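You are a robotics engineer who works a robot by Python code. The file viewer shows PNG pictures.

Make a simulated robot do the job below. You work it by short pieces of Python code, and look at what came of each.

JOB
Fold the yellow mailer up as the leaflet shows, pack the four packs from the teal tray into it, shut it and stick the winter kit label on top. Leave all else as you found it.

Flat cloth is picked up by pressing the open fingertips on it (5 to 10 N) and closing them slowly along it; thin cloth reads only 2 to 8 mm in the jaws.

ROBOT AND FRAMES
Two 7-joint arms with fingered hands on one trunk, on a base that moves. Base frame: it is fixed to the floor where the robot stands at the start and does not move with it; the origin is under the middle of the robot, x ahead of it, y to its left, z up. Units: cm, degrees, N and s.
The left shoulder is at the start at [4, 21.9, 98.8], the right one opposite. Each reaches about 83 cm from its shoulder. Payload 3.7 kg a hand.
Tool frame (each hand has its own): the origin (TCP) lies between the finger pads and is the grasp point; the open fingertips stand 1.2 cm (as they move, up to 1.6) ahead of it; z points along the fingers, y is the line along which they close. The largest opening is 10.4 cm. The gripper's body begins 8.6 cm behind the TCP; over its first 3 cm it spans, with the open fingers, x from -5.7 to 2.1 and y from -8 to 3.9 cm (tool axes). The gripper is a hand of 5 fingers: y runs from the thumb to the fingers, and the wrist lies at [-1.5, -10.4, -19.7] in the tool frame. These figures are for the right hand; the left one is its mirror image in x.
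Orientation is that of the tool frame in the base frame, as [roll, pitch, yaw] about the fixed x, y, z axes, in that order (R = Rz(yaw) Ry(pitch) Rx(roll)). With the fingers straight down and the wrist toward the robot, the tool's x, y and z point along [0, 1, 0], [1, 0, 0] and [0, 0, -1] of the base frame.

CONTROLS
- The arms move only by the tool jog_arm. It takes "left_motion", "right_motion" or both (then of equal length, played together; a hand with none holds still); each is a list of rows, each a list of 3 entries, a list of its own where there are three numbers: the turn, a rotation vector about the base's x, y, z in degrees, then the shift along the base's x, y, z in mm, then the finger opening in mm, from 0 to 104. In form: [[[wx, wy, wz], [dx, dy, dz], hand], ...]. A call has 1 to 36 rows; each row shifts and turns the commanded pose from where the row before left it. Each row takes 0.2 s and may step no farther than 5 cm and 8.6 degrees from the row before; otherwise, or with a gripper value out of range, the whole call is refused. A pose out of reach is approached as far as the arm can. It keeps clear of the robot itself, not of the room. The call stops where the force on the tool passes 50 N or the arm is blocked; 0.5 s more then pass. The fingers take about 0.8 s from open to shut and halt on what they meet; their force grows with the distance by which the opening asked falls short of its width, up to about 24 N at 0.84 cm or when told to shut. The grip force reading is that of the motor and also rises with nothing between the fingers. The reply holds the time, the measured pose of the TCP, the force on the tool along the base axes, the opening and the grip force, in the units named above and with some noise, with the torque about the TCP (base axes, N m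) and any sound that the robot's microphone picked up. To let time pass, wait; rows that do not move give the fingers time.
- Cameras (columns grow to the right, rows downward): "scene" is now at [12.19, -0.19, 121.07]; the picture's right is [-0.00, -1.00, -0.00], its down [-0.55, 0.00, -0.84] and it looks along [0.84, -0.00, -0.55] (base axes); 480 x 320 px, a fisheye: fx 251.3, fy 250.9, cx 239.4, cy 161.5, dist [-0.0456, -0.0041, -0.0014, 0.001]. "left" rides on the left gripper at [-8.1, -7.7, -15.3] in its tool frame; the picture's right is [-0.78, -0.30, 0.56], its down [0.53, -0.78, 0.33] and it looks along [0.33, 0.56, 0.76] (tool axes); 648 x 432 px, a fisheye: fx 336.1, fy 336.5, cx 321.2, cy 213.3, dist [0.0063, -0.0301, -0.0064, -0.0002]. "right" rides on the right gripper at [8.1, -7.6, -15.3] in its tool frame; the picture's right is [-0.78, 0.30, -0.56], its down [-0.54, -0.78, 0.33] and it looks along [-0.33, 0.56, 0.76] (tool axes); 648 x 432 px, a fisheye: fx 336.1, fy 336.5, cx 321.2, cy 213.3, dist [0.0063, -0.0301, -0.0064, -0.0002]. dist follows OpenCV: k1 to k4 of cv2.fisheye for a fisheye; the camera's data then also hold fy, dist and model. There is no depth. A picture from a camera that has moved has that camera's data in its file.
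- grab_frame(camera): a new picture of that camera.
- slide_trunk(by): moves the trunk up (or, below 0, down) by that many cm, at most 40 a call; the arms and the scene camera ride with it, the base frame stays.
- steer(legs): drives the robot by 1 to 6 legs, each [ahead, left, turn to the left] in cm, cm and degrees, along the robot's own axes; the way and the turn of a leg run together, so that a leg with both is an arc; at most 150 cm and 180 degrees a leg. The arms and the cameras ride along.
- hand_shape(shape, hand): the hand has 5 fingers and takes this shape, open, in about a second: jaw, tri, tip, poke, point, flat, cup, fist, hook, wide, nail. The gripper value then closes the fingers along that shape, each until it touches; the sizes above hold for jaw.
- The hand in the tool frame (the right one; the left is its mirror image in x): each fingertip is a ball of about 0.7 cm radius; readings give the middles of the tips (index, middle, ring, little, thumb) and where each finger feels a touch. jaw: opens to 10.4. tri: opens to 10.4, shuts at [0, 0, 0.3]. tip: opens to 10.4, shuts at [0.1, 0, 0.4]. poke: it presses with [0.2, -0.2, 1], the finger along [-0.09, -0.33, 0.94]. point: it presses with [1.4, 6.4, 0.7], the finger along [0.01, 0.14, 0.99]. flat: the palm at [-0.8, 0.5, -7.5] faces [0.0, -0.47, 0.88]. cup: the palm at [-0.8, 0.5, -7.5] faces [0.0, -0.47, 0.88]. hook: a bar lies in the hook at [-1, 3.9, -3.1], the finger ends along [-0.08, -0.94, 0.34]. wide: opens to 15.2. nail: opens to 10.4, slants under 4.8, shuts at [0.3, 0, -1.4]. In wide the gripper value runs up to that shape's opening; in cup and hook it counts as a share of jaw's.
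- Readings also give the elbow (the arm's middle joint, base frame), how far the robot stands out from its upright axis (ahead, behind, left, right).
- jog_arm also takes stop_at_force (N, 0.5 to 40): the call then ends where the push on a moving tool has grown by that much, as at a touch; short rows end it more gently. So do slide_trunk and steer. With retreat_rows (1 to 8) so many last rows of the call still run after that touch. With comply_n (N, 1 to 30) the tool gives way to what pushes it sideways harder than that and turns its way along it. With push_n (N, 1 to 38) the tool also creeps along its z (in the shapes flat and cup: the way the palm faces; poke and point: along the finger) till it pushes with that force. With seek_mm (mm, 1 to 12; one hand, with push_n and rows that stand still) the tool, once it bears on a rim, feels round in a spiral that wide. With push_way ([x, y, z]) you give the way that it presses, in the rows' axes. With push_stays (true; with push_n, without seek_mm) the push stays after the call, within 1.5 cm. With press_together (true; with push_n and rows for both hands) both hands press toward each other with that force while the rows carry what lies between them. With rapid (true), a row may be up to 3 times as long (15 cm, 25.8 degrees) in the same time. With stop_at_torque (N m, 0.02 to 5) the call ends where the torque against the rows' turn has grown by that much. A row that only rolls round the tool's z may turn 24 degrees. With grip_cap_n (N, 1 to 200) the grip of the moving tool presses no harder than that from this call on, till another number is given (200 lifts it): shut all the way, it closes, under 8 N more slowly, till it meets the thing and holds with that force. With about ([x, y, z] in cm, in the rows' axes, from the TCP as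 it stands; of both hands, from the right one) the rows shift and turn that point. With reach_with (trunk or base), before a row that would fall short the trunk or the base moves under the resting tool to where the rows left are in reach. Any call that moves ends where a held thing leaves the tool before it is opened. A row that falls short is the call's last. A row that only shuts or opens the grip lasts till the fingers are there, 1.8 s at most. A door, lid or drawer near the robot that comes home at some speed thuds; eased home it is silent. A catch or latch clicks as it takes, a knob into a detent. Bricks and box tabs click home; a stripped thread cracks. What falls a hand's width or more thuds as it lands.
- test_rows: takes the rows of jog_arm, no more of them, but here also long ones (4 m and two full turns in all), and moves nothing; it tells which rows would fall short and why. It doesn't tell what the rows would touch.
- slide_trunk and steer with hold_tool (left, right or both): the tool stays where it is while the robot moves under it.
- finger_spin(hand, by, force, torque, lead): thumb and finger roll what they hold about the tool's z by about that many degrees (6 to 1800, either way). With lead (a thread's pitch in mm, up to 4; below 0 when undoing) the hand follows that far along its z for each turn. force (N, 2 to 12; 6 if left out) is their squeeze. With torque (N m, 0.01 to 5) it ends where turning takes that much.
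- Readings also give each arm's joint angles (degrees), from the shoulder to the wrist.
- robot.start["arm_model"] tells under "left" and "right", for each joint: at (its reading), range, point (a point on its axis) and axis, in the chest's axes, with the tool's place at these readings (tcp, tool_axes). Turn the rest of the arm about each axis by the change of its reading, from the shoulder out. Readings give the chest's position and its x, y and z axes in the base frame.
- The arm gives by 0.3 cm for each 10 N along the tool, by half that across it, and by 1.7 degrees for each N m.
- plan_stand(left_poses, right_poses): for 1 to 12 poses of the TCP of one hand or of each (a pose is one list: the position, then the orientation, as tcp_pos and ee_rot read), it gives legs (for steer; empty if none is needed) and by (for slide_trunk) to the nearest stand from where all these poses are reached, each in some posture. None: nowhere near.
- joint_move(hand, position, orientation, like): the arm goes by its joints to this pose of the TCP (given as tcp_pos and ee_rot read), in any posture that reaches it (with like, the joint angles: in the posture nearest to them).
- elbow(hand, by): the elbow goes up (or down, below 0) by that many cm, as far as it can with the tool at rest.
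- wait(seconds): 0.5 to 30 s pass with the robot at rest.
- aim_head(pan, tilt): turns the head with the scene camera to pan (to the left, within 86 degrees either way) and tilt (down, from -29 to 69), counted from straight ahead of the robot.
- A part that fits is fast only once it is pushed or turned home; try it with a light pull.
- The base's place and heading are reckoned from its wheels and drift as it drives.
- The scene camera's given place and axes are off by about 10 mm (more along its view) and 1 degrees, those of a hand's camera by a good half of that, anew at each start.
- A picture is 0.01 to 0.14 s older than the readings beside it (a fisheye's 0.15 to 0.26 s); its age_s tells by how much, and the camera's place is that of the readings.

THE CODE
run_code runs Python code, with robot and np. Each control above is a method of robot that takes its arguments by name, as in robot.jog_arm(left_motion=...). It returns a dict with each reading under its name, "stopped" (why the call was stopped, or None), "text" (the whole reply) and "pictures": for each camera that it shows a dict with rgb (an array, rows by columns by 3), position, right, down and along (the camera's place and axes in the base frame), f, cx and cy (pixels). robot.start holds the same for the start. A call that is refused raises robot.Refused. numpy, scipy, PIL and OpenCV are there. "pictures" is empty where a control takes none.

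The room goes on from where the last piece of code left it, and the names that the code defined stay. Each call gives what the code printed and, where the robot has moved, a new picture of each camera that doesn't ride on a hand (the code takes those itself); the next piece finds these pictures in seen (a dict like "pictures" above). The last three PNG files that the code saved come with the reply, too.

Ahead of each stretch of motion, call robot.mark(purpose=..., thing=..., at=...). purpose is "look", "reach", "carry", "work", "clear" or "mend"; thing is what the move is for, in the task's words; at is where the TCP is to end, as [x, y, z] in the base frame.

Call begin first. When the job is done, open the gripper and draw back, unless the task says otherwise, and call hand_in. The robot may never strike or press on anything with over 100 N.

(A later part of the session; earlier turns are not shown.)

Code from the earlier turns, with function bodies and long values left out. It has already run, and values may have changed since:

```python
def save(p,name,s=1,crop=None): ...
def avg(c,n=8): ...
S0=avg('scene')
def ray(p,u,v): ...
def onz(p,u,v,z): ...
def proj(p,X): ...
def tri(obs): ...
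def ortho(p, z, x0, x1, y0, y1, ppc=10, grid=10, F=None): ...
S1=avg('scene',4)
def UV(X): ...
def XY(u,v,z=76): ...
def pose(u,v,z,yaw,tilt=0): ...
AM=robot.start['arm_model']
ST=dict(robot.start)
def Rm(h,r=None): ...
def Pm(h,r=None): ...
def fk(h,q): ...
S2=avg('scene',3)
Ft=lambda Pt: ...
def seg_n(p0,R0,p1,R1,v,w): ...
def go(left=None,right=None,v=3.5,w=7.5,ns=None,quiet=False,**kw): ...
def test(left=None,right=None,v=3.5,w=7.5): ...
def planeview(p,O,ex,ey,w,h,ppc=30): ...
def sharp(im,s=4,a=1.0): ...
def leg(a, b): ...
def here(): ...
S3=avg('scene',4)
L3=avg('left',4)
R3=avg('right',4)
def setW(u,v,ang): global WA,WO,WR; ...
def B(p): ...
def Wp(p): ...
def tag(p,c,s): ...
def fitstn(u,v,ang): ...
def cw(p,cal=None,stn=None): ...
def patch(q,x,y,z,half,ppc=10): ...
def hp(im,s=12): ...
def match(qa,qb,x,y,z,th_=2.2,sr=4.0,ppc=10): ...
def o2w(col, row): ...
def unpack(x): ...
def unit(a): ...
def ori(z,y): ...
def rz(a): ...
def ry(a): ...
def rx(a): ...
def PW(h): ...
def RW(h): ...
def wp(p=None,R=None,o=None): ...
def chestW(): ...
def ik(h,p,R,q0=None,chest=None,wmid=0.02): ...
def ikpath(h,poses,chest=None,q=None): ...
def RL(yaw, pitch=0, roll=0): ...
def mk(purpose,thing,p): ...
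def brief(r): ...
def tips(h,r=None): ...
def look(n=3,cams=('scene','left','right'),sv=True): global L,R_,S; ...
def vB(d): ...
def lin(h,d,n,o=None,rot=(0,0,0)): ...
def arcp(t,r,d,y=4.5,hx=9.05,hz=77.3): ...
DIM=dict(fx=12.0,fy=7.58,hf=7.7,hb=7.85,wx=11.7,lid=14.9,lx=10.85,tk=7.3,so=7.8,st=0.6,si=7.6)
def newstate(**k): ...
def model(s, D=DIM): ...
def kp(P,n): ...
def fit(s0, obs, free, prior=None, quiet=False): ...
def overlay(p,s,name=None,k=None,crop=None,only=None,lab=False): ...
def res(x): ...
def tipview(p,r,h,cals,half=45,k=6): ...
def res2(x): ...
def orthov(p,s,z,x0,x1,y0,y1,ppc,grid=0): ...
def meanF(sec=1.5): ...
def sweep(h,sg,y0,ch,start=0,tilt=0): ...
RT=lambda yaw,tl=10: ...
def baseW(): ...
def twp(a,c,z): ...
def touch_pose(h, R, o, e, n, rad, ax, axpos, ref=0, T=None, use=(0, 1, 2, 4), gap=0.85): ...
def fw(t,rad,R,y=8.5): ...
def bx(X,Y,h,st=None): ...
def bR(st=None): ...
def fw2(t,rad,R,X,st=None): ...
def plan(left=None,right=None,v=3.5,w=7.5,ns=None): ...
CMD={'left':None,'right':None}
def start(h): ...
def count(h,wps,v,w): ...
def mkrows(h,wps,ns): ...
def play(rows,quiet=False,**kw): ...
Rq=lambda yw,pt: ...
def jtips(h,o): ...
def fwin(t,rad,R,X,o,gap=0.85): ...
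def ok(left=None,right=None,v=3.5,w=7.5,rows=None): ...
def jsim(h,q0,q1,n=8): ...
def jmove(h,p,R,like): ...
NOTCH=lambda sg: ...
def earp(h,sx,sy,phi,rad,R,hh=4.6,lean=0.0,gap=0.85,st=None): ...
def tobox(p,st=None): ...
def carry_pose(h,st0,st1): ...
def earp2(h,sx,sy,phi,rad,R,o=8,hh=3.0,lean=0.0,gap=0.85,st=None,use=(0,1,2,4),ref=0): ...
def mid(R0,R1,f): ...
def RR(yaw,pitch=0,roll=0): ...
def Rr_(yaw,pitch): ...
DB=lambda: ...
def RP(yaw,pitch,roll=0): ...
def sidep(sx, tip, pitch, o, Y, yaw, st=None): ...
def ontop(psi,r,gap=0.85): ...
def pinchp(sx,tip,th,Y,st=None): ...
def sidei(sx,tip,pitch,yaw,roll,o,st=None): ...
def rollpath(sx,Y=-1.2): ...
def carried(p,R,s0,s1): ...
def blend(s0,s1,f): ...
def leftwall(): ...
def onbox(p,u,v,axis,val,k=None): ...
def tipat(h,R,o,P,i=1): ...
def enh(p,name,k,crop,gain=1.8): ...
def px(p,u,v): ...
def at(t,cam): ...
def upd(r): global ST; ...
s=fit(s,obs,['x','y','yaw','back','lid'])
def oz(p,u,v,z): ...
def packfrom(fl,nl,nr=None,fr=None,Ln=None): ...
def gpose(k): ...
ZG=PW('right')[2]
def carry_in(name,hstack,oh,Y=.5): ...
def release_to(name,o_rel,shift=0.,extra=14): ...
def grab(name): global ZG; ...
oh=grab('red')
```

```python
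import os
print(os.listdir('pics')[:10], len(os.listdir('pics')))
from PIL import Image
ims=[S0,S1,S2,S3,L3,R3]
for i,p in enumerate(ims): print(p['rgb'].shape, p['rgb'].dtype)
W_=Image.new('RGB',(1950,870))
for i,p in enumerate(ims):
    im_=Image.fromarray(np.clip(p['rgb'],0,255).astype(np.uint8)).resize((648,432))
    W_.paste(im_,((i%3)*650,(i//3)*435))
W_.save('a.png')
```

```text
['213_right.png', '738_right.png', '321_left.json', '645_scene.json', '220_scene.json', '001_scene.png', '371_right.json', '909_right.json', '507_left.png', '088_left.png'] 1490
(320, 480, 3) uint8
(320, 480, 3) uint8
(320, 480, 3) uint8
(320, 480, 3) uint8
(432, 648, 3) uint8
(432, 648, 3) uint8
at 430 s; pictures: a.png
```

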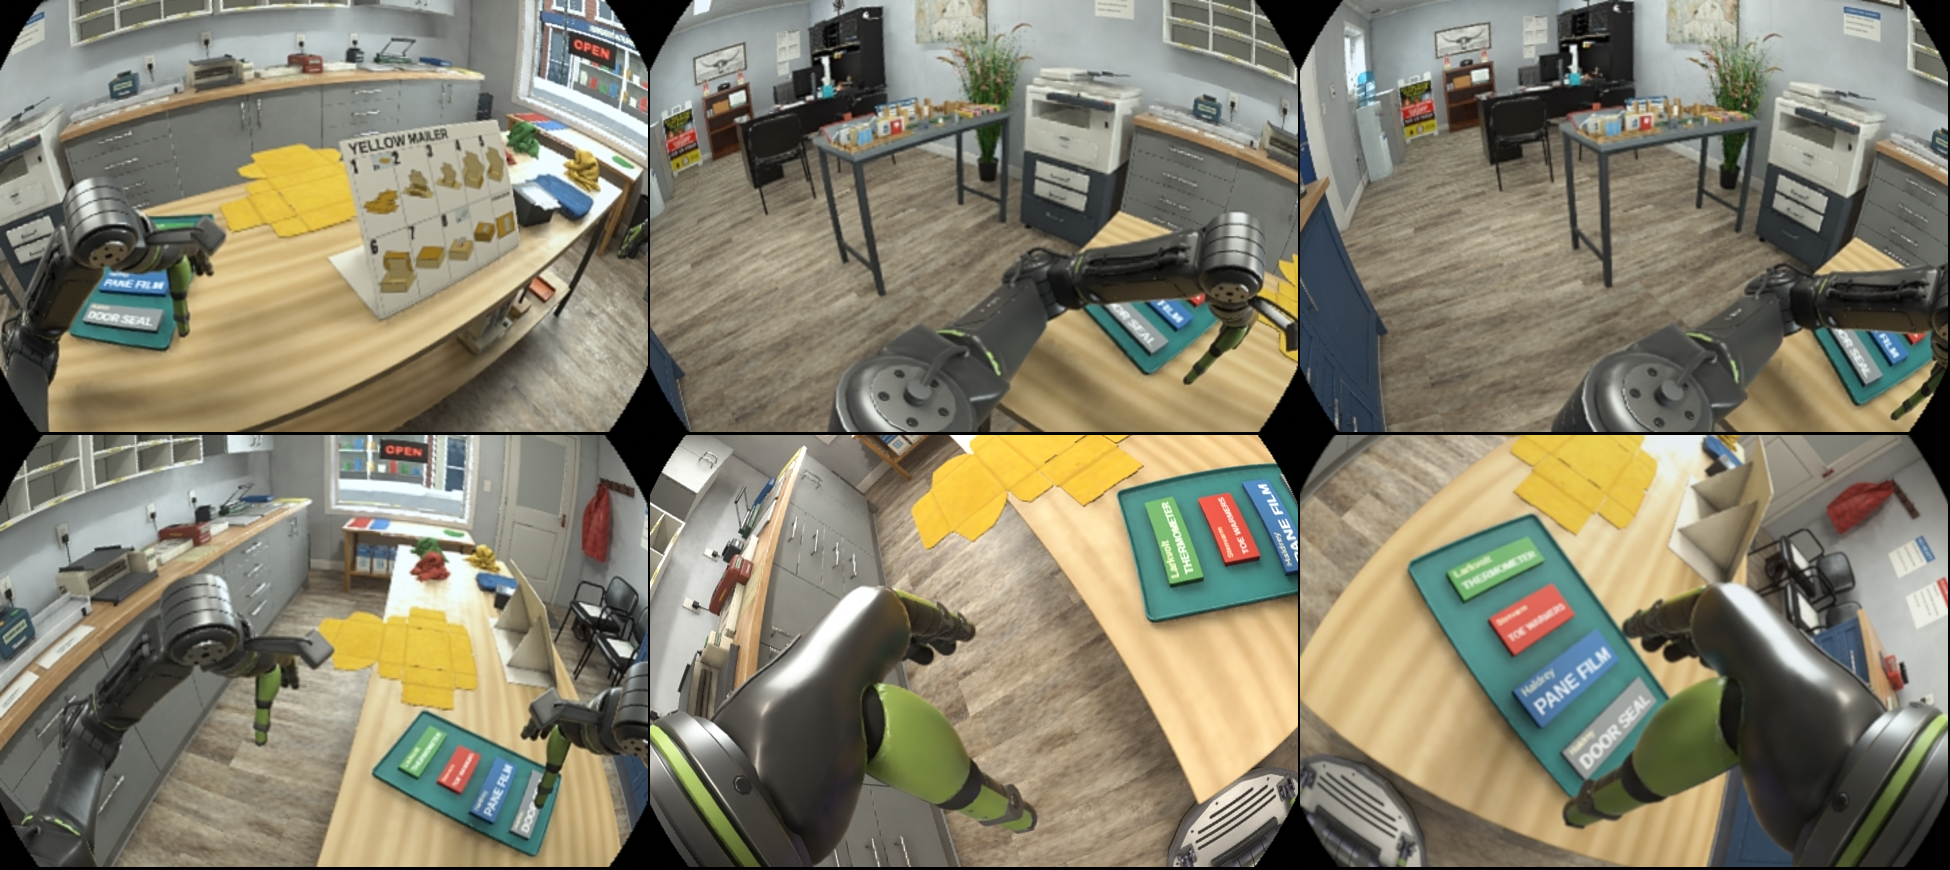

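```python
fs=sorted([f for f in os.listdir('pics') if f.endswith('.png')],key=lambda f:int(f.split('_')[0]))
sel=[];prev=None
for f in fs[:110]:
    a=np.array(Image.open('pics/'+f).convert('L').resize((48,32))).astype(float)
    if prev is None or np.abs(a-prev).mean()>4: sel.append(f)
    prev=a
print(sel)
W_=Image.new('RGB',(1950,1090))
for i,f in enumerate(sel[:30]):
    W_.paste(Image.open('pics/'+f).resize((324,216)),((i%6)*325,(i//6)*217))
W_.save('a.png')
```

```text
['000_scene.png', '000_left.png', '000_right.png', '001_scene.png', '003_left.png', '004_right.png', '005_scene.png', '013_left.png', '014_left.png', '016_left.png', '017_right.png', '022_scene.png', '038_scene.png', '045_right.png', '048_right.png', '049_right.png', '050_right.png', '051_scene.png', '054_scene.png', '059_left.png', '060_left.png', '061_left.png', '063_right.png', '064_right.png', '069_scene.png', '073_left.png', '075_left.png', '077_right.png', '080_right.png', '081_scene.png', '085_scene.png', '088_left.png', '091_right.png', '093_right.png', '094_scene.png', '101_scene.png', '104_left.png', '105_left.png', '106_left.png', '107_right.png', '108_right.png', '110_scene.png', '112_scene.png', '115_left.png', '118_right.png', '119_right.png', '120_right.png', '121_scene.png', '124_scene.png', '127_left.png', '128_left.png', '130_right.png', '131_right.png', '132_right.png', '133_scene.png']
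at 430 s; pictures: a.png
```

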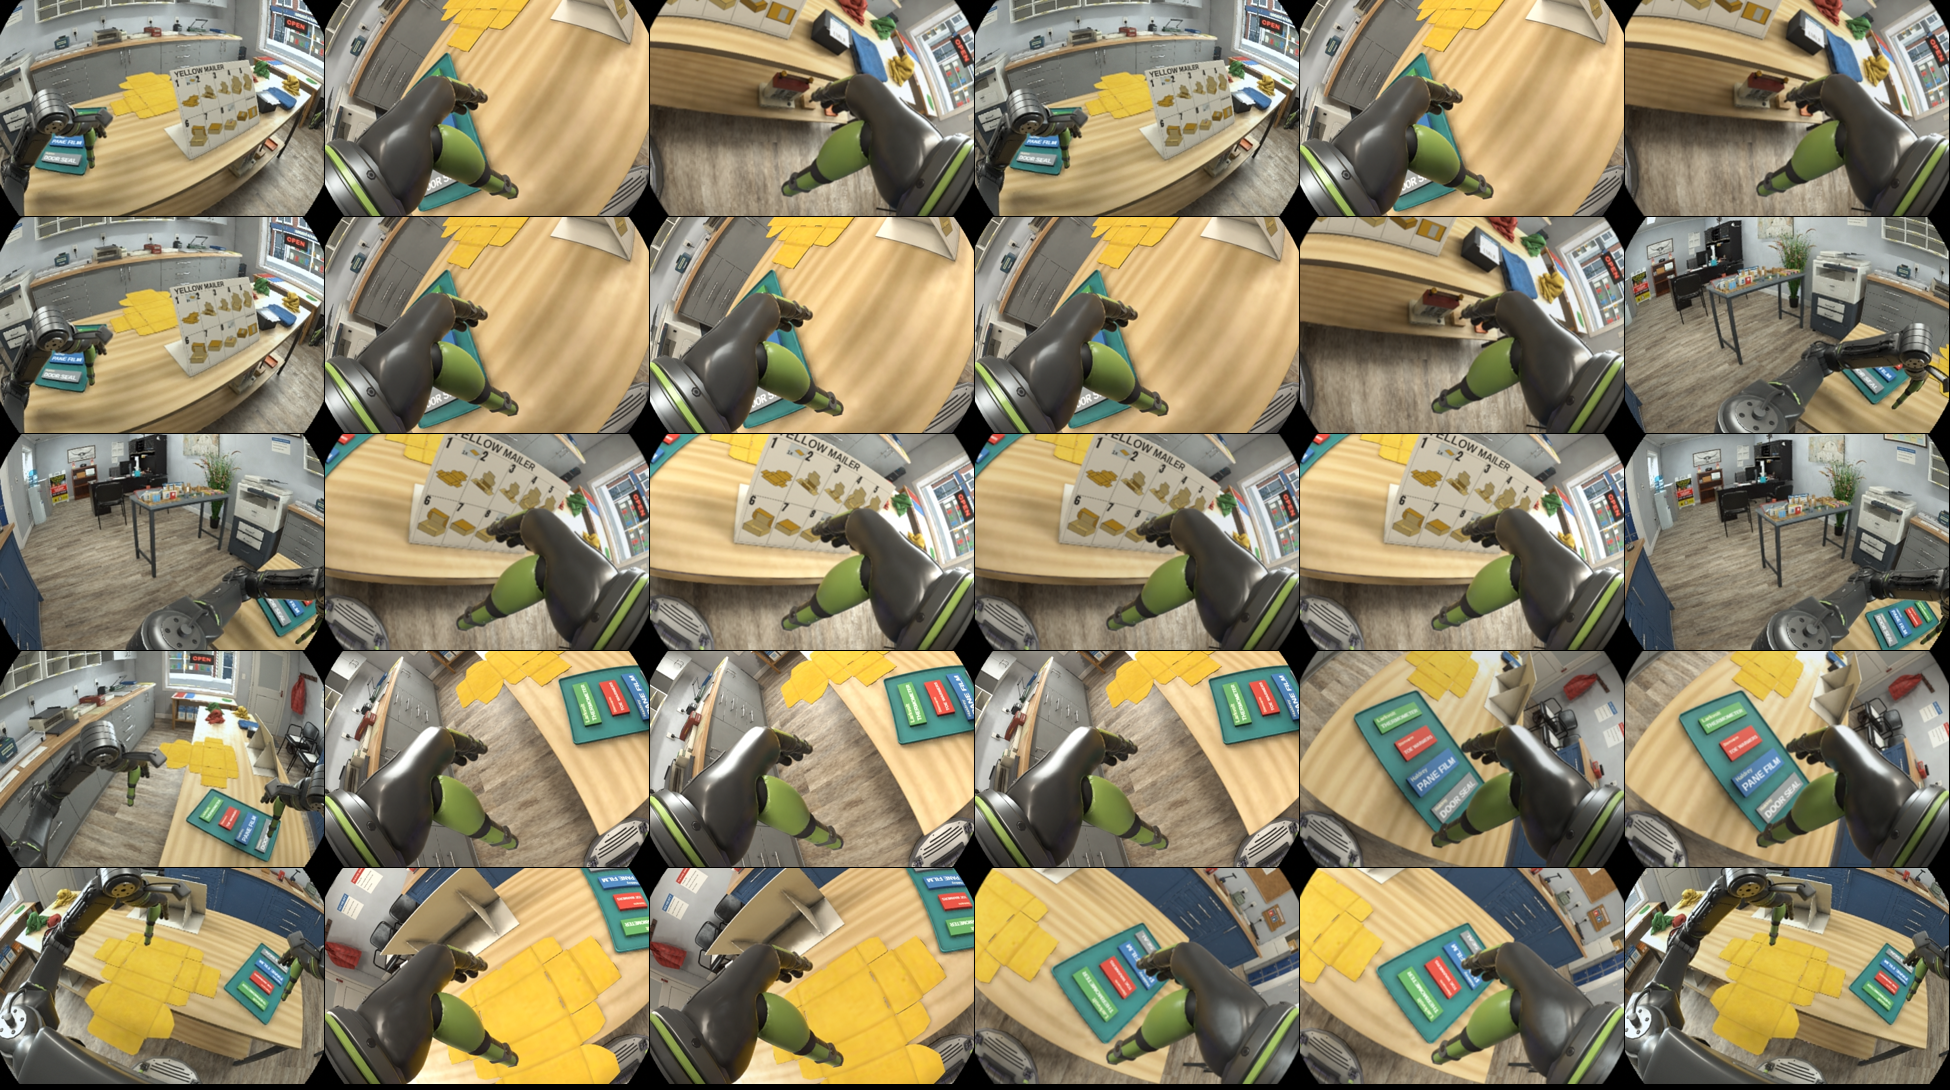

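```python
print([f for f in fs if 20<=int(f.split('_')[0])<=52])
A=np.mean([np.array(Image.open('pics/%03d_right.png'%i).convert('RGB')).astype(float) for i in range(45,51) if os.path.exists('pics/%03d_right.png'%i)],0).astype(np.uint8)
im_=np.array(Image.fromarray(A[0:250,160:540]).resize((1520,1000),Image.LANCZOS))
Image.fromarray(sharp(im_,5,1.2)).save('a.png')
im_=np.array(Image.fromarray(S0['rgb'][80:240,240:400]).resize((1280,1280),Image.LANCZOS))
Image.fromarray(sharp(im_,6,1.0)).save('b.png')
```

```text
['020_right.png', '022_scene.png', '023_scene.png', '024_scene.png', '025_scene.png', '026_scene.png', '036_scene.png', '038_scene.png', '039_scene.png', '040_scene.png', '041_scene.png', '045_right.png', '046_right.png', '047_right.png', '048_right.png', '049_right.png', '050_right.png', '051_scene.png']
at 430 s; pictures: a.png, b.png
```

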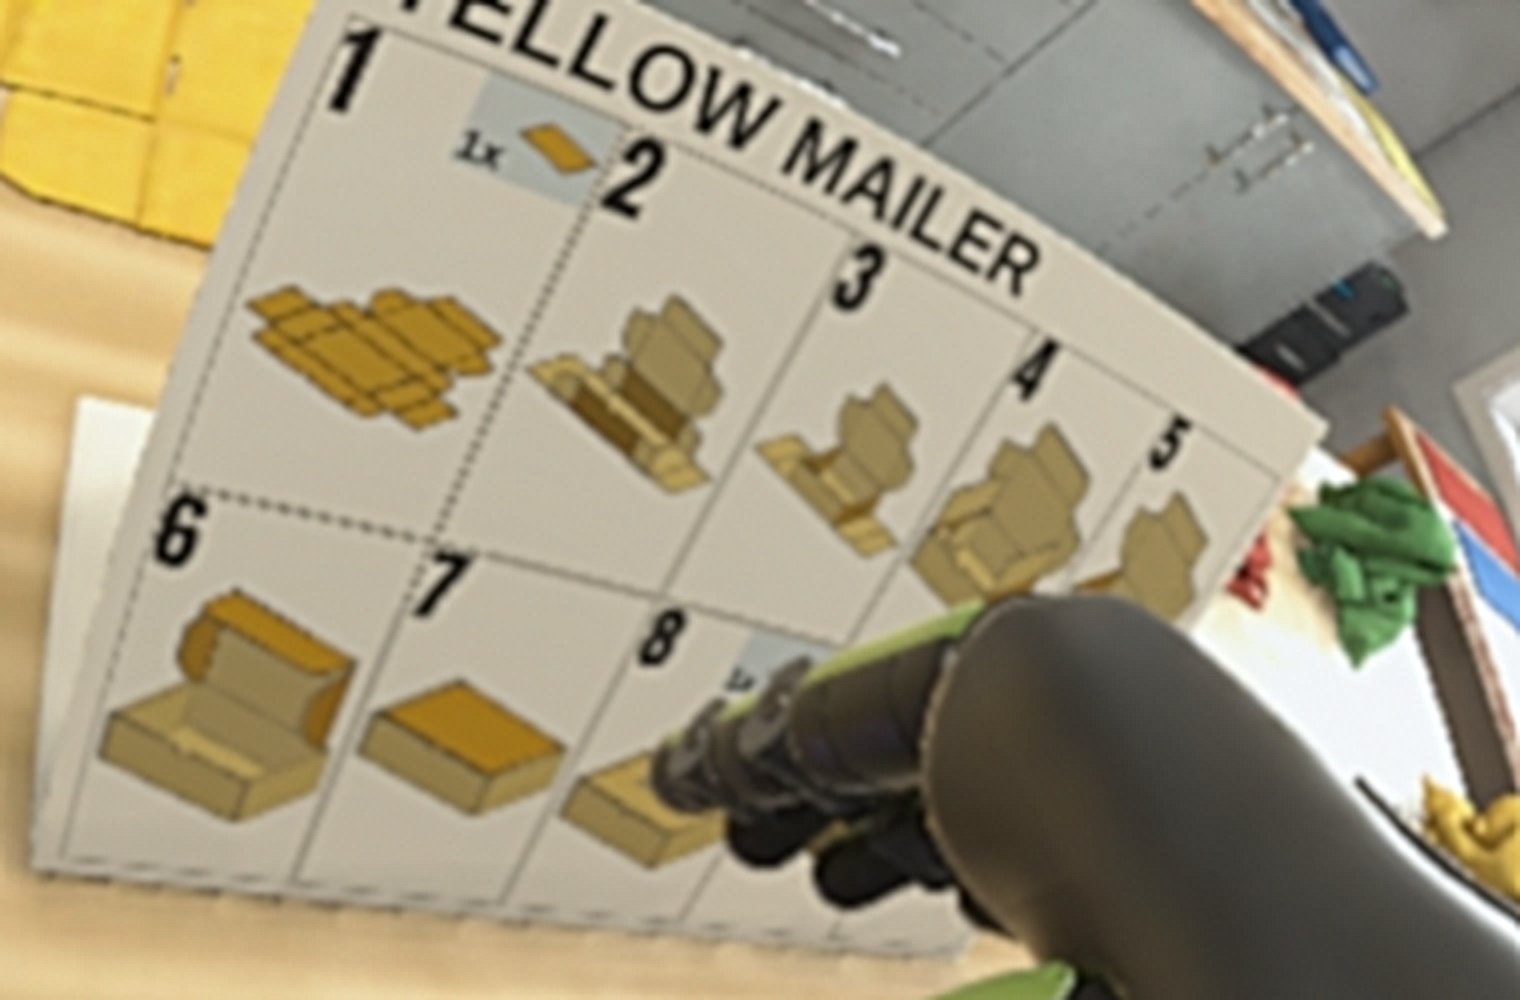

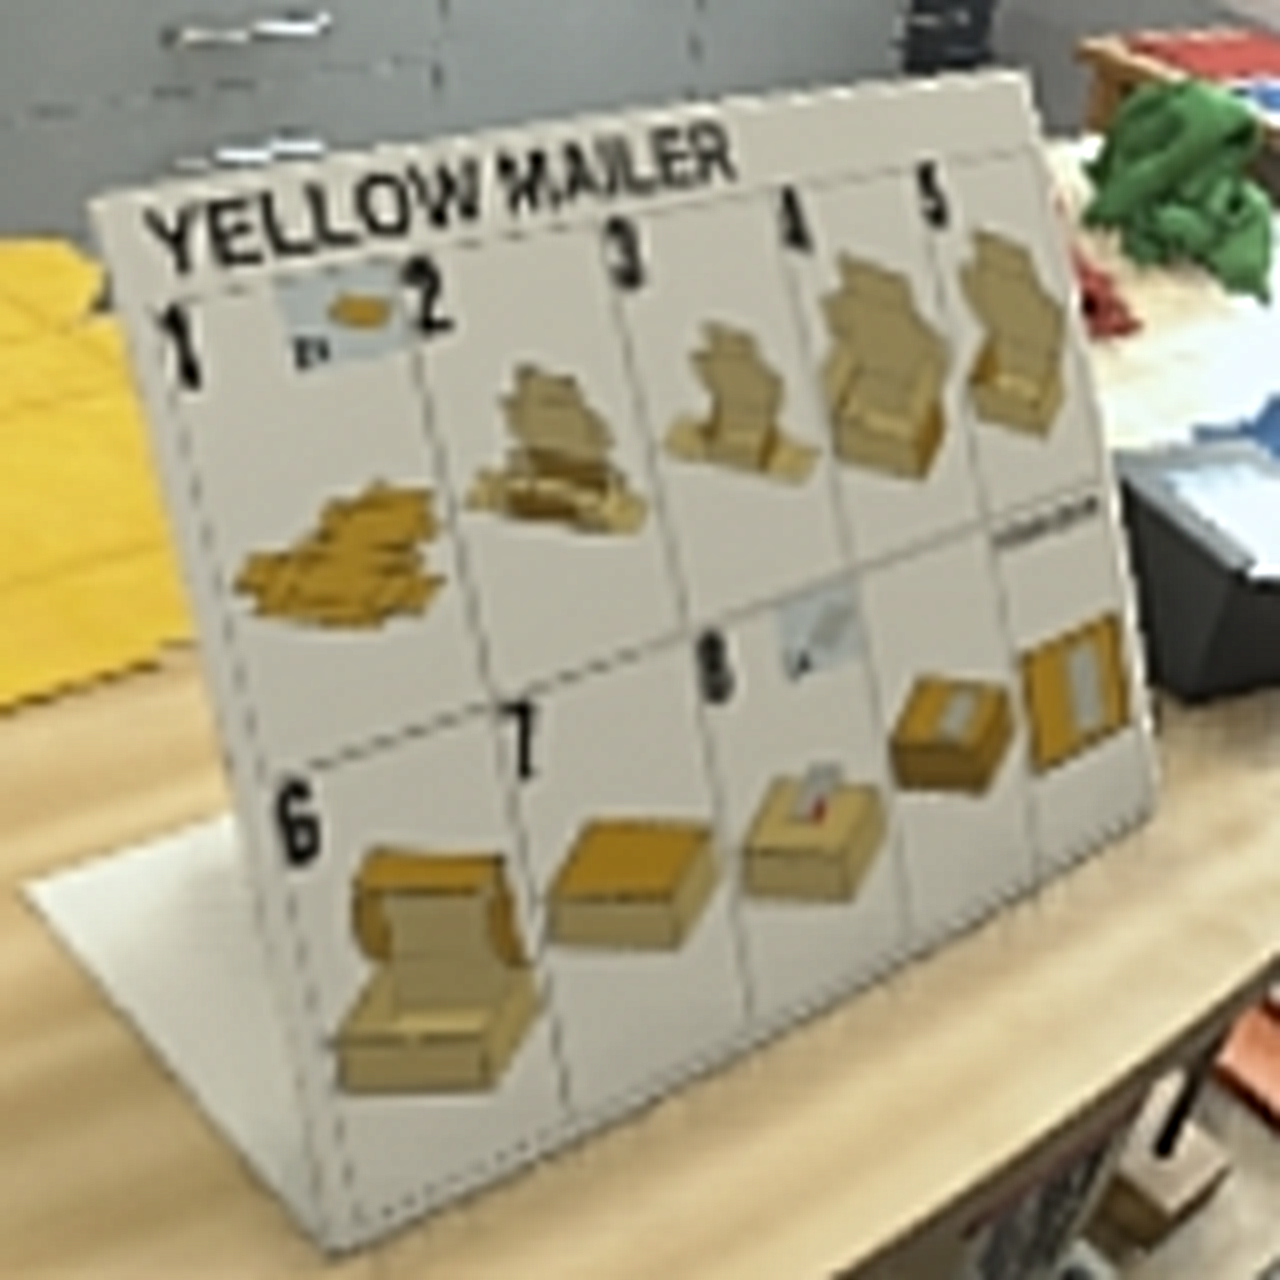

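```python
print(np.array(AM['right']['range']).round(0).tolist()); print(np.array(AM['left']['range']).round(0).tolist())
c,C=chestW(); print(c, baseW())
t,M,pts=fk('right',ST['right_joint angles']); print((pts@C.T+c).round(1))
print(DIM)
def tuckpt(lid,th,d,X=0,off=0,st=None):
    st=dict(st or s); st.update(lid=lid,tuck=th); o,a,e,m,_=model(st)['tuck']; return o+a*X+e*d-m*off
def chest2(dx=0,dy=0,dz=0):
    c,C=chestW(); return c+np.array([dx,dy,dz]),C
for dx,dz in ((0,0),(-6,10),(-10,10)):
  for yaw in (4,):
    print('dx',dx,'dz',dz,'yaw',yaw)
    ch=chest2(dx,0,dz)
    poses=[(bx(0,-1,11),RP(4,88)),(bx(2,-2,22),RP(4,75)),(bx(3,2,33),RP(4,65)),(tuckpt(-3,0,5.8,3),RP(yaw,62))]+[(tuckpt(-3,th,5.8,3),RP(yaw,p_)) for th,p_ in ((30,50),(60,30),(85,12),(108,0))]
    ikpath('right',poses,ch)
```

```text
[[-66.0, 170.0], [-23.0, 147.0], [-147.0, 147.0], [2.0, 144.0], [-164.0, 164.0], [-115.0, 115.0], [-172.0, 172.0]]
[[-66.0, 170.0], [-23.0, 147.0], [-147.0, 147.0], [2.0, 144.0], [-164.0, 164.0], [-115.0, 115.0], [-172.0, 172.0]]
[-27.72548741 -15.36634954 109.63      ] (np.float64(-27.77538460599861), np.float64(-15.900681150883528), 0.6000000000000227)
[[-23.6 -30.3 109.7]
 [-23.5 -37.1 109.8]
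 [-15.  -39.7 106.4]
 [  5.4 -43.9  98.4]
 [  5.5 -34.3  99. ]
 [  1.9 -14.9 101.5]
 [  5.3 -14.7  97.2]]
{'fx': 12.1, 'fy': 7.65, 'hf': 7.8, 'hb': 7.9, 'wx': 11.85, 'lid': 15.0, 'lx': 10.95, 'tk': 7.3, 'so': 7.85, 'st': 0.6, 'si': 7.7}
dx 0 dz 0 yaw 4
[ 11.4 -13.7  88.2] [  97.   16. -101.  125.   53.  -89.  108.] err 0.00 elbow [  7. -44. 113.] wrist [  0. -16. 107.]
[ 10.5 -15.8  99.2] [ 121.   18. -102.  135.   62.  -89.  116.] err 0.00 elbow [  3. -45. 125.] wrist [ -5. -18. 116.]
[ 14.6 -16.5 110.2] [130.  24. -96. 128.  64. -88. 103.] err 0.00 elbow [ -0. -48. 129.] wrist [ -3. -19. 124.]
[ 22.1 -16.  105.8] [115.  24. -98. 120.  46. -85.  98.] err 0.00 elbow [  4. -48. 122.] wrist [  4. -19. 118.]
[ 19.2 -16.2 105.2] [ 114.   22. -103.  131.   31.  -97.  109.] err 0.00 elbow [  4. -47. 122.] wrist [ -1. -19. 114.]
[ 16.9 -16.3 103.3] [ 122.    4. -128.  137.   16. -115.  139.] err 0.01 elbow [  4. -37. 125.] wrist [ -5. -19. 104.]
[ 15.9 -16.4 101. ] [ 134.  -23. -147.  132.   32. -115.  172.] err 4.56 elbow [ -2. -23. 128.] wrist [ -4. -19. 100.]
[ 16.  -16.4  98.7] [ 132.  -23. -147.  127.   30. -115.  169.] err 10.54 elbow [ -1. -23. 128.] wrist [ -2. -17.  99.]
dx -6 dz 10 yaw 4
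[ 11.4 -13.7  88.2] [ 71.  19. -93. 109.  31. -87.  90.] err 0.00 elbow [ -1. -45. 110.] wrist [  0. -16. 107.]
[ 10.5 -15.8  99.2] [  91.   22. -100.  126.   34.  -93.  103.] err 0.00 elbow [  1. -47. 120.] wrist [ -5. -18. 115.]
[ 14.6 -16.5 110.2] [107.  24. -98. 124.  40. -89. 101.] err 0.00 elbow [ -1. -48. 128.] wrist [ -3. -19. 124.]
[ 22.1 -16.  105.8] [ 90.  24. -93. 111.  24. -83.  90.] err 0.00 elbow [  0. -48. 120.] wrist [  4. -19. 118.]
[ 19.2 -16.2 105.2] [ 64.  23. -76. 120.  -6. -91.  76.] err 0.00 elbow [ -2. -48. 107.] wrist [ -1. -19. 114.]
[ 16.9 -16.3 103.3] [ 38.  22. -70. 120. -48. -77.  73.] err 0.00 elbow [-10. -47.  96.] wrist [ -5. -19. 104.]
[ 15.9 -16.4 101. ] [ 24.  20. -66. 108. -83. -65.  93.] err 0.00 elbow [-16. -46.  92.] wrist [ -5. -19.  95.]
[ 16.  -16.4  98.7] [  24.   19.  -69.   94. -103.  -71.  111.] err 0.00 elbow [-16. -45.  92.] wrist [ -4. -19.  88.]
dx -10 dz 10 yaw 4
[ 11.4 -13.7  88.2] [ 70.  18. -89. 101.  31. -82.  83.] err 0.00 elbow [ -5. -45. 109.] wrist [  0. -16. 107.]
[ 10.5 -15.8  99.2] [ 86.  23. -95. 118.  32. -89.  94.] err 0.00 elbow [ -4. -48. 118.] wrist [ -5. -18. 115.]
[ 14.6 -16.5 110.2] [101.  25. -94. 117.  37. -86.  92.] err 0.00 elbow [ -4. -48. 125.] wrist [ -3. -19. 124.]
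[ 22.1 -16.  105.8] [ 86.  23. -88. 102.  22. -78.  82.] err 0.00 elbow [ -3. -47. 118.] wrist [  4. -19. 118.]
[ 19.2 -16.2 105.2] [ 66.  23. -75. 112.  -4. -84.  76.] err 0.00 elbow [ -6. -48. 108.] wrist [ -1. -19. 114.]
[ 16.9 -16.3 103.3] [ 42.  22. -69. 113. -44. -73.  77.] err 0.00 elbow [-13. -47.  98.] wrist [ -5. -19. 104.]
[ 15.9 -16.4 101. ] [ 29.  20. -66. 102. -80. -63.  96.] err 0.00 elbow [-18. -46.  94.] wrist [ -5. -19.  95.]
[ 16.  -16.4  98.7] [  29.   17.  -70.   87. -100.  -70.  115.] err 0.00 elbow [-18. -44.  93.] wrist [ -4. -19.  88.]
at 430 s; pictures: none, as the robot has not moved
```

```python
def dustpt(sd,th,r,d,off=0,st=None):
    st=dict(st or s); st['d'+sd]=th; o,a,e,m,_=model(st)['d'+sd]; return o+a*r+e*d-m*off
for dx,dz in ((0,12),(-7,12)):
    print('=== dx',dx,'dz',dz)
    ch=chest2(dx,0,dz)
    poses=[(tuckpt(-3,0,5.8,3),RP(4,62))]+[(tuckpt(-3,th,5.8,3),RP(4,p_)) for th,p_ in ((30,50),(60,30),(85,12),(108,0))]
    poses+=[(bx(17,-3,20),RP(35,5,45))]
    poses+=[(dustpt('R',th,10,5.6),RR(4+y_,5)) for th,y_ in ((0,70),(35,55),(72,42))]+[(dustpt('R',118,10,5.6)+[-1,1.3,0],RR(4+36,5))]
    poses+=[(bx(8,-6,24),RP(15,40,40)),(bx(-3,3,21),RP(4,75)),(bx(-3,-4.5,12),RP(4,60))]
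    ikpath('right',poses,ch)
    poses=[(dustpt('L',th,10,5.6),RL(4-y_,5)) for th,y_ in ((0,70),(35,55),(72,42))]+[(dustpt('L',118,10,5.6)+[-1,-1.3,0],RL(4-36,5)),(bx(-7,6.5,7),RL(-86,10))]
    ikpath('left',poses,ch)
```

```text
=== dx 0 dz 12
[ 22.1 -16.  105.8] [ 84.  24. -91. 122.  18. -94.  92.] err 0.00 elbow [  6. -48. 118.] wrist [  4. -19. 118.]
[ 19.2 -16.2 105.2] [ 43.  18. -65. 130. -22. -95.  60.] err 0.00 elbow [ -2. -45. 100.] wrist [ -1. -19. 114.]
[ 16.9 -16.3 103.3] [ 20.  19. -65. 127. -60. -72.  66.] err 0.00 elbow [-12. -46.  93.] wrist [ -5. -19. 104.]
[ 15.9 -16.4 101. ] [ 13.  21. -67. 113. -93. -65.  92.] err 0.00 elbow [-16. -47.  92.] wrist [ -5. -19.  95.]
[ 16.  -16.4  98.7] [  16.   20.  -71.   98. -109.  -74.  110.] err 0.00 elbow [-14. -46.  93.] wrist [ -4. -19.  88.]
[ 10.5 -30.8  97.2] [  6.  55. -68. 120. -96. -72. 170.] err 0.00 elbow [-21. -62. 102.] wrist [-10. -37.  90.]
[ 22.1 -29.5  95. ] [  9.  49. -35. 103.   6.   5. 126.] err 0.00 elbow [-18. -60. 101.] wrist [  7. -46.  95.]
[ 18.9 -28.8  95.3] [-12.  28. -14. 117.  11. -11.  99.] err 0.00 elbow [-27. -52.  94.] wrist [ -0. -40.  95.]
[ 16.6 -26.   95.4] [-21.   4. -11. 124. -13. -16. 100.] err 0.00 elbow [-33. -39.  92.] wrist [ -5. -33.  96.]
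[ 15.6 -20.4  95.4] [-22.  -3. -23. 121. -57. -22. 132.] err 0.00 elbow [-34. -35.  92.] wrist [ -6. -25.  96.]
[  6.9 -22.  101.2] [-16.   8. -52. 144. -70. -69.  75.] err 0.00 elbow [-31. -40.  91.] wrist [-15. -22. 107.]
[ 15.1 -10.4  98.2] [  27.   -5.  -51.  119.  -21. -103.   40.] err 0.00 elbow [ -8. -33.  94.] wrist [  0. -13. 114.]
[  7.7 -10.9  89.2] [  0.   6. -64. 121. -53. -77.  54.] err 0.00 elbow [-22. -38.  90.] wrist [-11. -14. 101.]
[19.9  3.5 95. ] [ -4.  48. -22. 109.  14.   2. 114.] err 0.00 elbow [-24.  30. 100.] wrist [ 2. 17. 95.]
[16.7  2.3 95.3] [-20.  22.  -6. 122.  11. -12.  94.] err 0.00 elbow [-32.  18.  93.] wrist [-4. 11. 95.]
[14.8 -0.7 95.4] [-26.  -1.  -7. 126. -20. -15. 103.] err 0.00 elbow [-36.   6.  92.] wrist [-7.  3. 96.]
[14.5 -6.4 95.4] [-23.   1. -25. 123. -70. -31. 146.] err 0.00 elbow [-35.   6.  92.] wrist [-8. -5. 96.]
[18.4 -6.2 84.2] [ 17.  42. -52.  86.  -3.  19. 125.] err 0.00 elbow [-16.  27.  98.] wrist [ 7. 13. 86.]
=== dx -7 dz 12
[ 22.1 -16.  105.8] [ 78.  23. -83. 108.  16. -84.  81.] err 0.00 elbow [ -1. -48. 116.] wrist [  4. -19. 118.]
[ 19.2 -16.2 105.2] [ 63.  24. -77. 117.  -8. -88.  78.] err 0.00 elbow [ -4. -48. 109.] wrist [ -1. -19. 114.]
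[ 16.9 -16.3 103.3] [ 38.  23. -71. 116. -49. -75.  78.] err 0.00 elbow [-12. -47.  99.] wrist [ -5. -19. 104.]
[ 15.9 -16.4 101. ] [ 25.  20. -67. 104. -85. -65.  97.] err 0.00 elbow [-17. -46.  94.] wrist [ -5. -19.  95.]
[ 16.  -16.4  98.7] [  25.   17.  -71.   88. -103.  -72.  115.] err 0.00 elbow [-17. -45.  94.] wrist [ -4. -19.  88.]
[ 10.5 -30.8  97.2] [ 14.  51. -66. 112. -90. -65. 172.] err 0.07 elbow [-24. -61. 101.] wrist [-10. -37.  91.]
[ 22.1 -29.5  95. ] [ 27.  46. -48.  89.  10.   9. 128.] err 0.00 elbow [-19. -59. 102.] wrist [  7. -46.  95.]
[ 18.9 -28.8  95.3] [  2.  28. -19. 105.  15. -11. 100.] err 0.00 elbow [-27. -52.  94.] wrist [ -0. -40.  95.]
[ 16.6 -26.   95.4] [ -8.   5. -12. 113. -11. -19. 101.] err 0.00 elbow [-33. -40.  90.] wrist [ -5. -33.  96.]
[ 15.6 -20.4  95.4] [ -8.  -3. -21. 112. -48. -25. 128.] err 0.00 elbow [-33. -35.  90.] wrist [ -6. -25.  96.]
[  6.9 -22.  101.2] [ -3.   8. -45. 137. -56. -71.  73.] err 0.00 elbow [-31. -40.  90.] wrist [-15. -22. 107.]
[ 15.1 -10.4  98.2] [ 42.   1. -53. 107.  -6. -97.  50.] err 0.01 elbow [ -9. -36.  99.] wrist [  0. -13. 114.]
[  7.7 -10.9  89.2] [ 14.   7. -62. 114. -41. -78.  58.] err 0.00 elbow [-22. -39.  91.] wrist [-11. -14. 101.]
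[19.9  3.5 95. ] [ 14.  47. -34.  96.  17.   4. 117.] err 0.00 elbow [-24.  29. 100.] wrist [ 2. 17. 95.]
[16.7  2.3 95.3] [ -6.  23. -10. 111.  12. -14.  96.] err 0.00 elbow [-32.  18.  92.] wrist [-4. 11. 95.]
[14.8 -0.7 95.4] [-12.   1.  -8. 117. -20. -20. 106.] err 0.00 elbow [-36.   7.  90.] wrist [-7.  3. 96.]
[14.5 -6.4 95.4] [-11.  -2. -22. 114. -60. -31. 139.] err 0.00 elbow [-35.   5.  90.] wrist [-8. -5. 96.]
[18.4 -6.2 84.2] [ 31.  37. -61.  71.   0.  24. 128.] err 0.00 elbow [-17.  24.  99.] wrist [ 7. 13. 86.]
at 430 s; pictures: none, as the robot has not moved
```

```python
CMD['right']=None
p0=PW('right')
mk('clear','red pack in the mailer',p0+[0,0,12])
r=play({'right':lin('right',[0,0,.1],2,72)})
r=upd(robot.slide_trunk(by=12)); CMD['left']=CMD['right']=None; brief(r)
look(3)
```

```text
t=430.7 stopped=None
 l p=[ 7.35 19.51 89.17] z=[ 0.48 -0.84 -0.26] y=[ 0.87  0.49 -0.  ] F=[ 0.3  0.4 -0.9] w=3.97 g=0.1 q=[-65  54  41 123 -24  16 163] el=[-39.  32. 101.]
 r p=[ 12.77 -12.88  82.11] z=[ 0.04  0.   -1.  ] y=[1.   0.07 0.04] F=[ 0.2 -0.4  1.4] w=7.08 g=0.1 q=[  68   16  -86  119   31 -100   91] el=[  5. -44.  98.]
t=432.7 stopped=None
 l p=[  7.4   19.53 101.12] z=[ 0.47 -0.84 -0.26] y=[ 0.87  0.49 -0.  ] F=[-0.6  0.   0.2] w=3.97 g=0.0 q=[-65  54  41 123 -24  16 163] el=[-39.  33. 113.]
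 r p=[ 12.92 -12.99  94.07] z=[ 0.03  0.   -1.  ] y=[1.   0.06 0.03] F=[ 0.1 -0.3  0.6] w=7.03 g=0.1 q=[  68   16  -86  118   31 -100   91] el=[  5. -44. 111.]
at 433 s; pictures: scene, a.png, b.png, c.png
```

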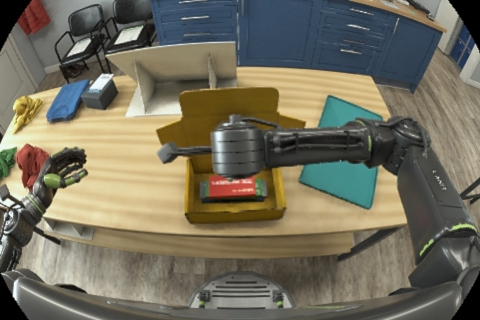

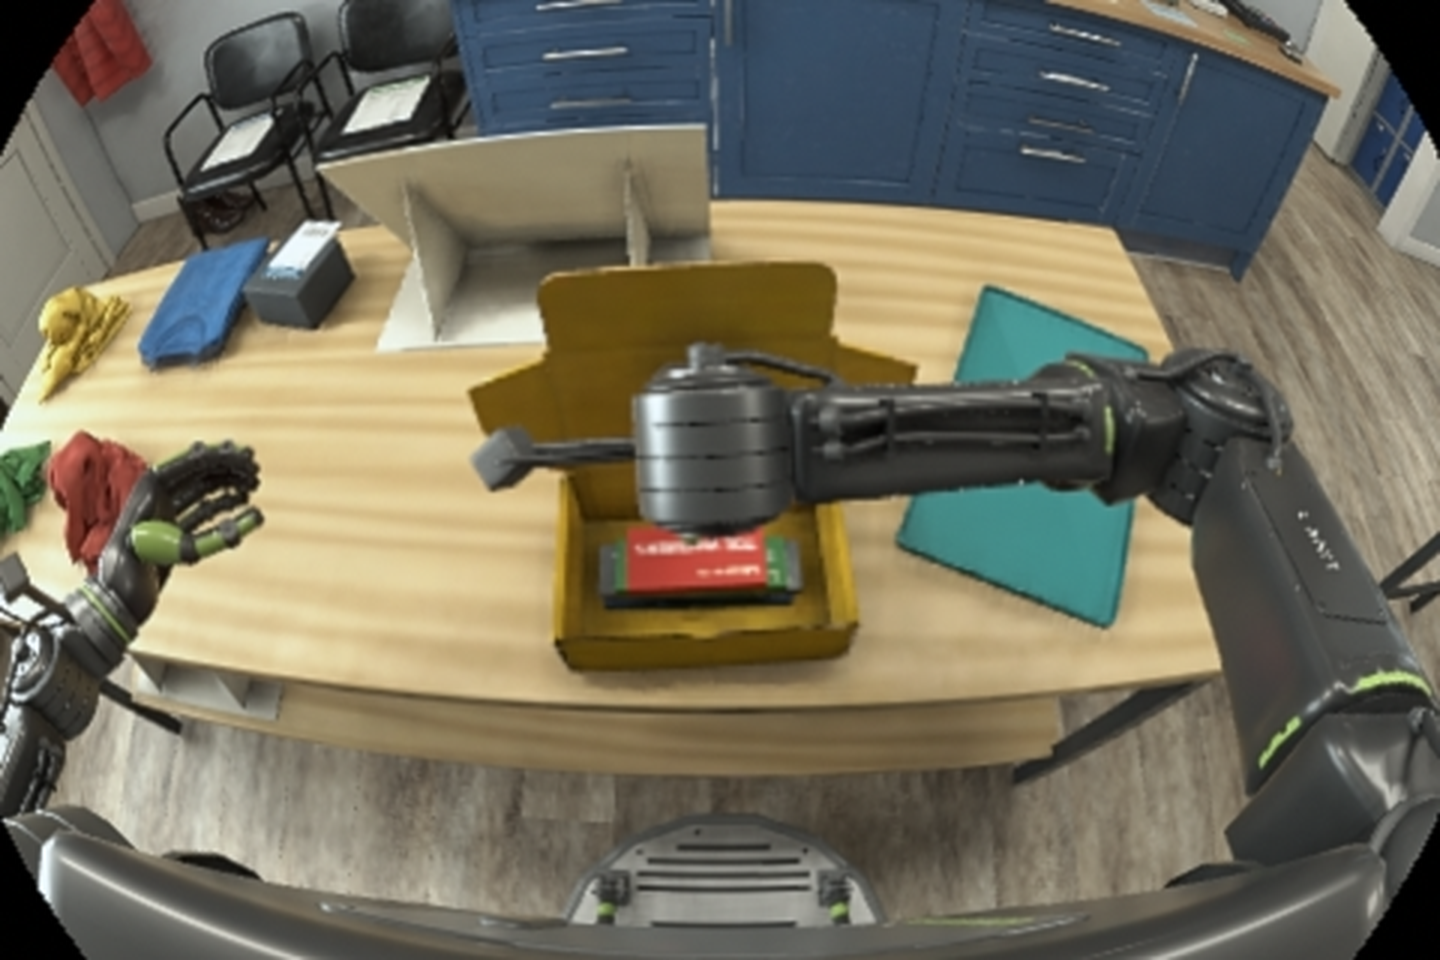

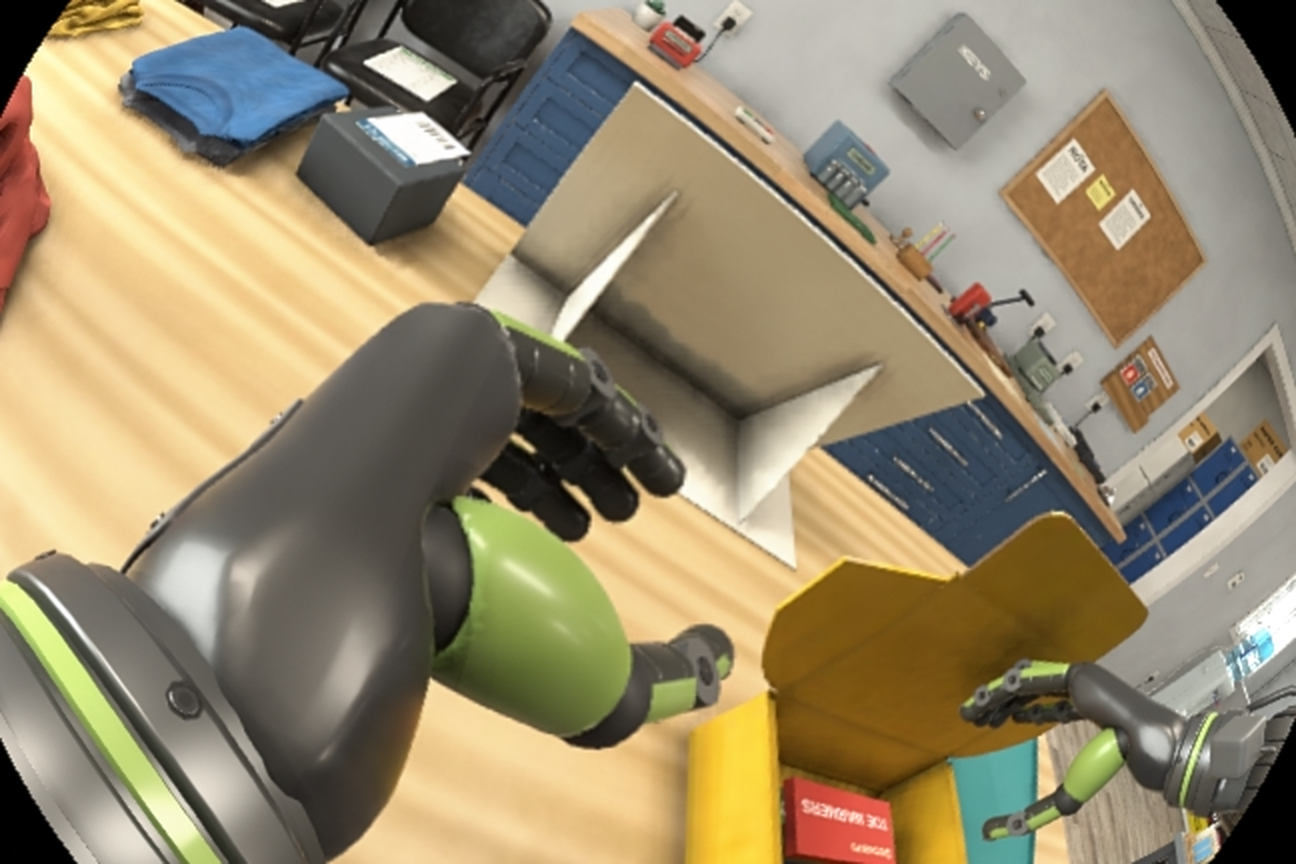

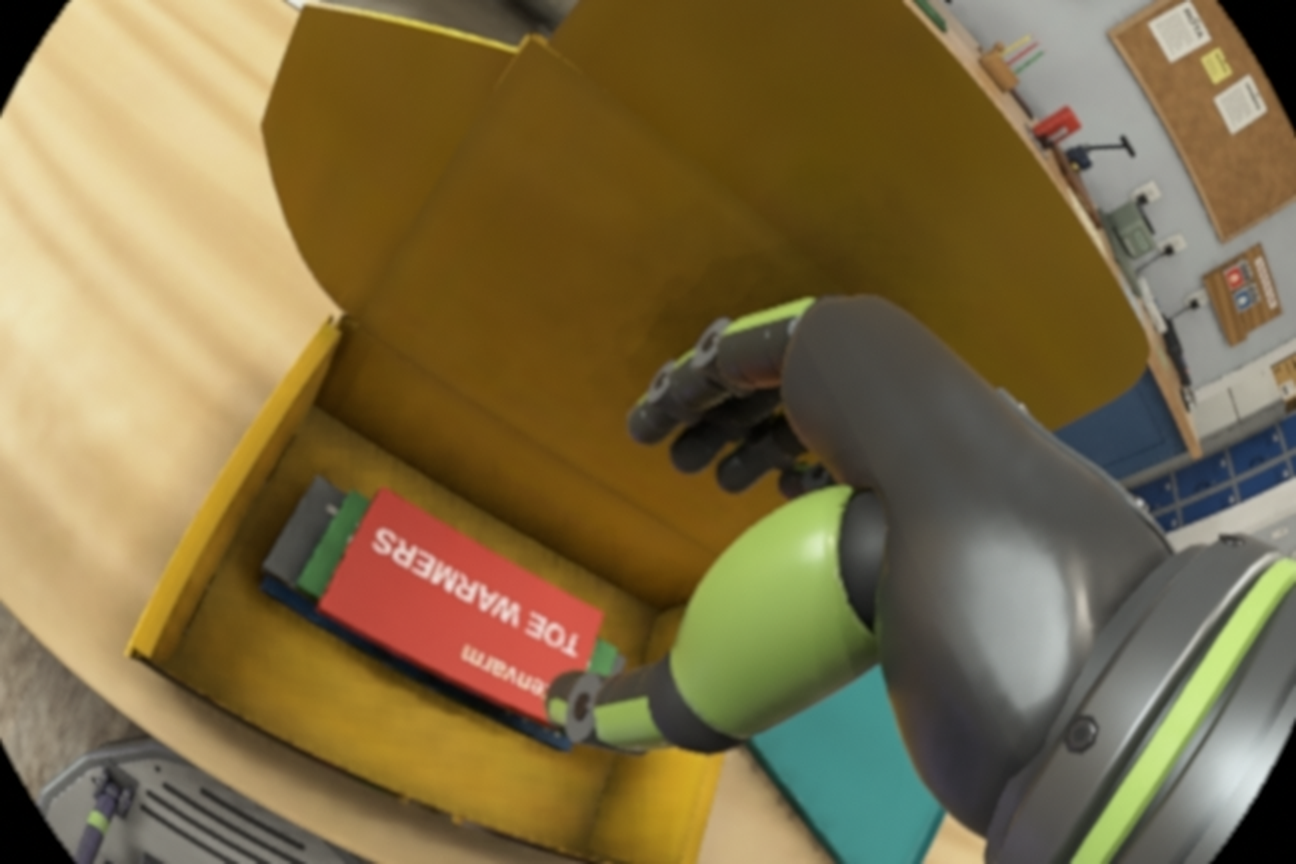

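```python
obs=[(S,('soL',1),555,642),(S,('soR',1),858,624),(S,('soL',0),571,670),(S,('soR',0),847,658),(S,('dL',5),468,390),(S,('dR',5),918,367),(S,('lid',1),541,359),
(L,('dL',5),845,560),(L,('dL',4),776,611),(L,('lid',1),957,577),(L,('soL',2),769,694),(L,('soL',3),691,733),
(R_,('dL',5),307,5),(R_,('dL',4),262,125),(R_,('lid',1),529,37),(R_,('soL',1),131,655),(R_,('soL',2),331,319)]
s2=fit(s,obs,['x','y','yaw','lid','dL','dR'])
overlay(S,s2,'a.png');overlay(L,s2,'b.png');overlay(R_,s2,'c.png')
Rb=bR()
def tpose(th,pitch,X=3,d=5.8,lid=None,off=0):
    R=bR()*RP(0,pitch); return tuckpt(s['lid'] if lid is None else lid,th,d,X,off)-R.apply([0,0,.35]),R
p,R=tpose(0,62)
path=[wp(bx(1,1,26),Rb*RP(0,78),60),wp(bx(2,5,33.5),Rb*RP(0,66),50),wp(p+[-1,0,4.5],R,45),wp(p,R,40)]+[wp(*tpose(th,pi),0) for th,pi in ((30,50),(60,30),(85,12),(108,0))]
print(ok(right=path))
```

```text
{'x': 11.9, 'y': -13.6, 'yaw': -86.1, 'lid': -2.2, 'dL': -2.1, 'dR': 0.7}
res [0.6 0.9 1.5 0.5 0.8 1.2 2.1 1.2 0.8 1.5 0.9 0.6 1.7 1.  1.  1.7 1.5]
True
at 433 s; pictures: scene, a.png, b.png, c.png
```

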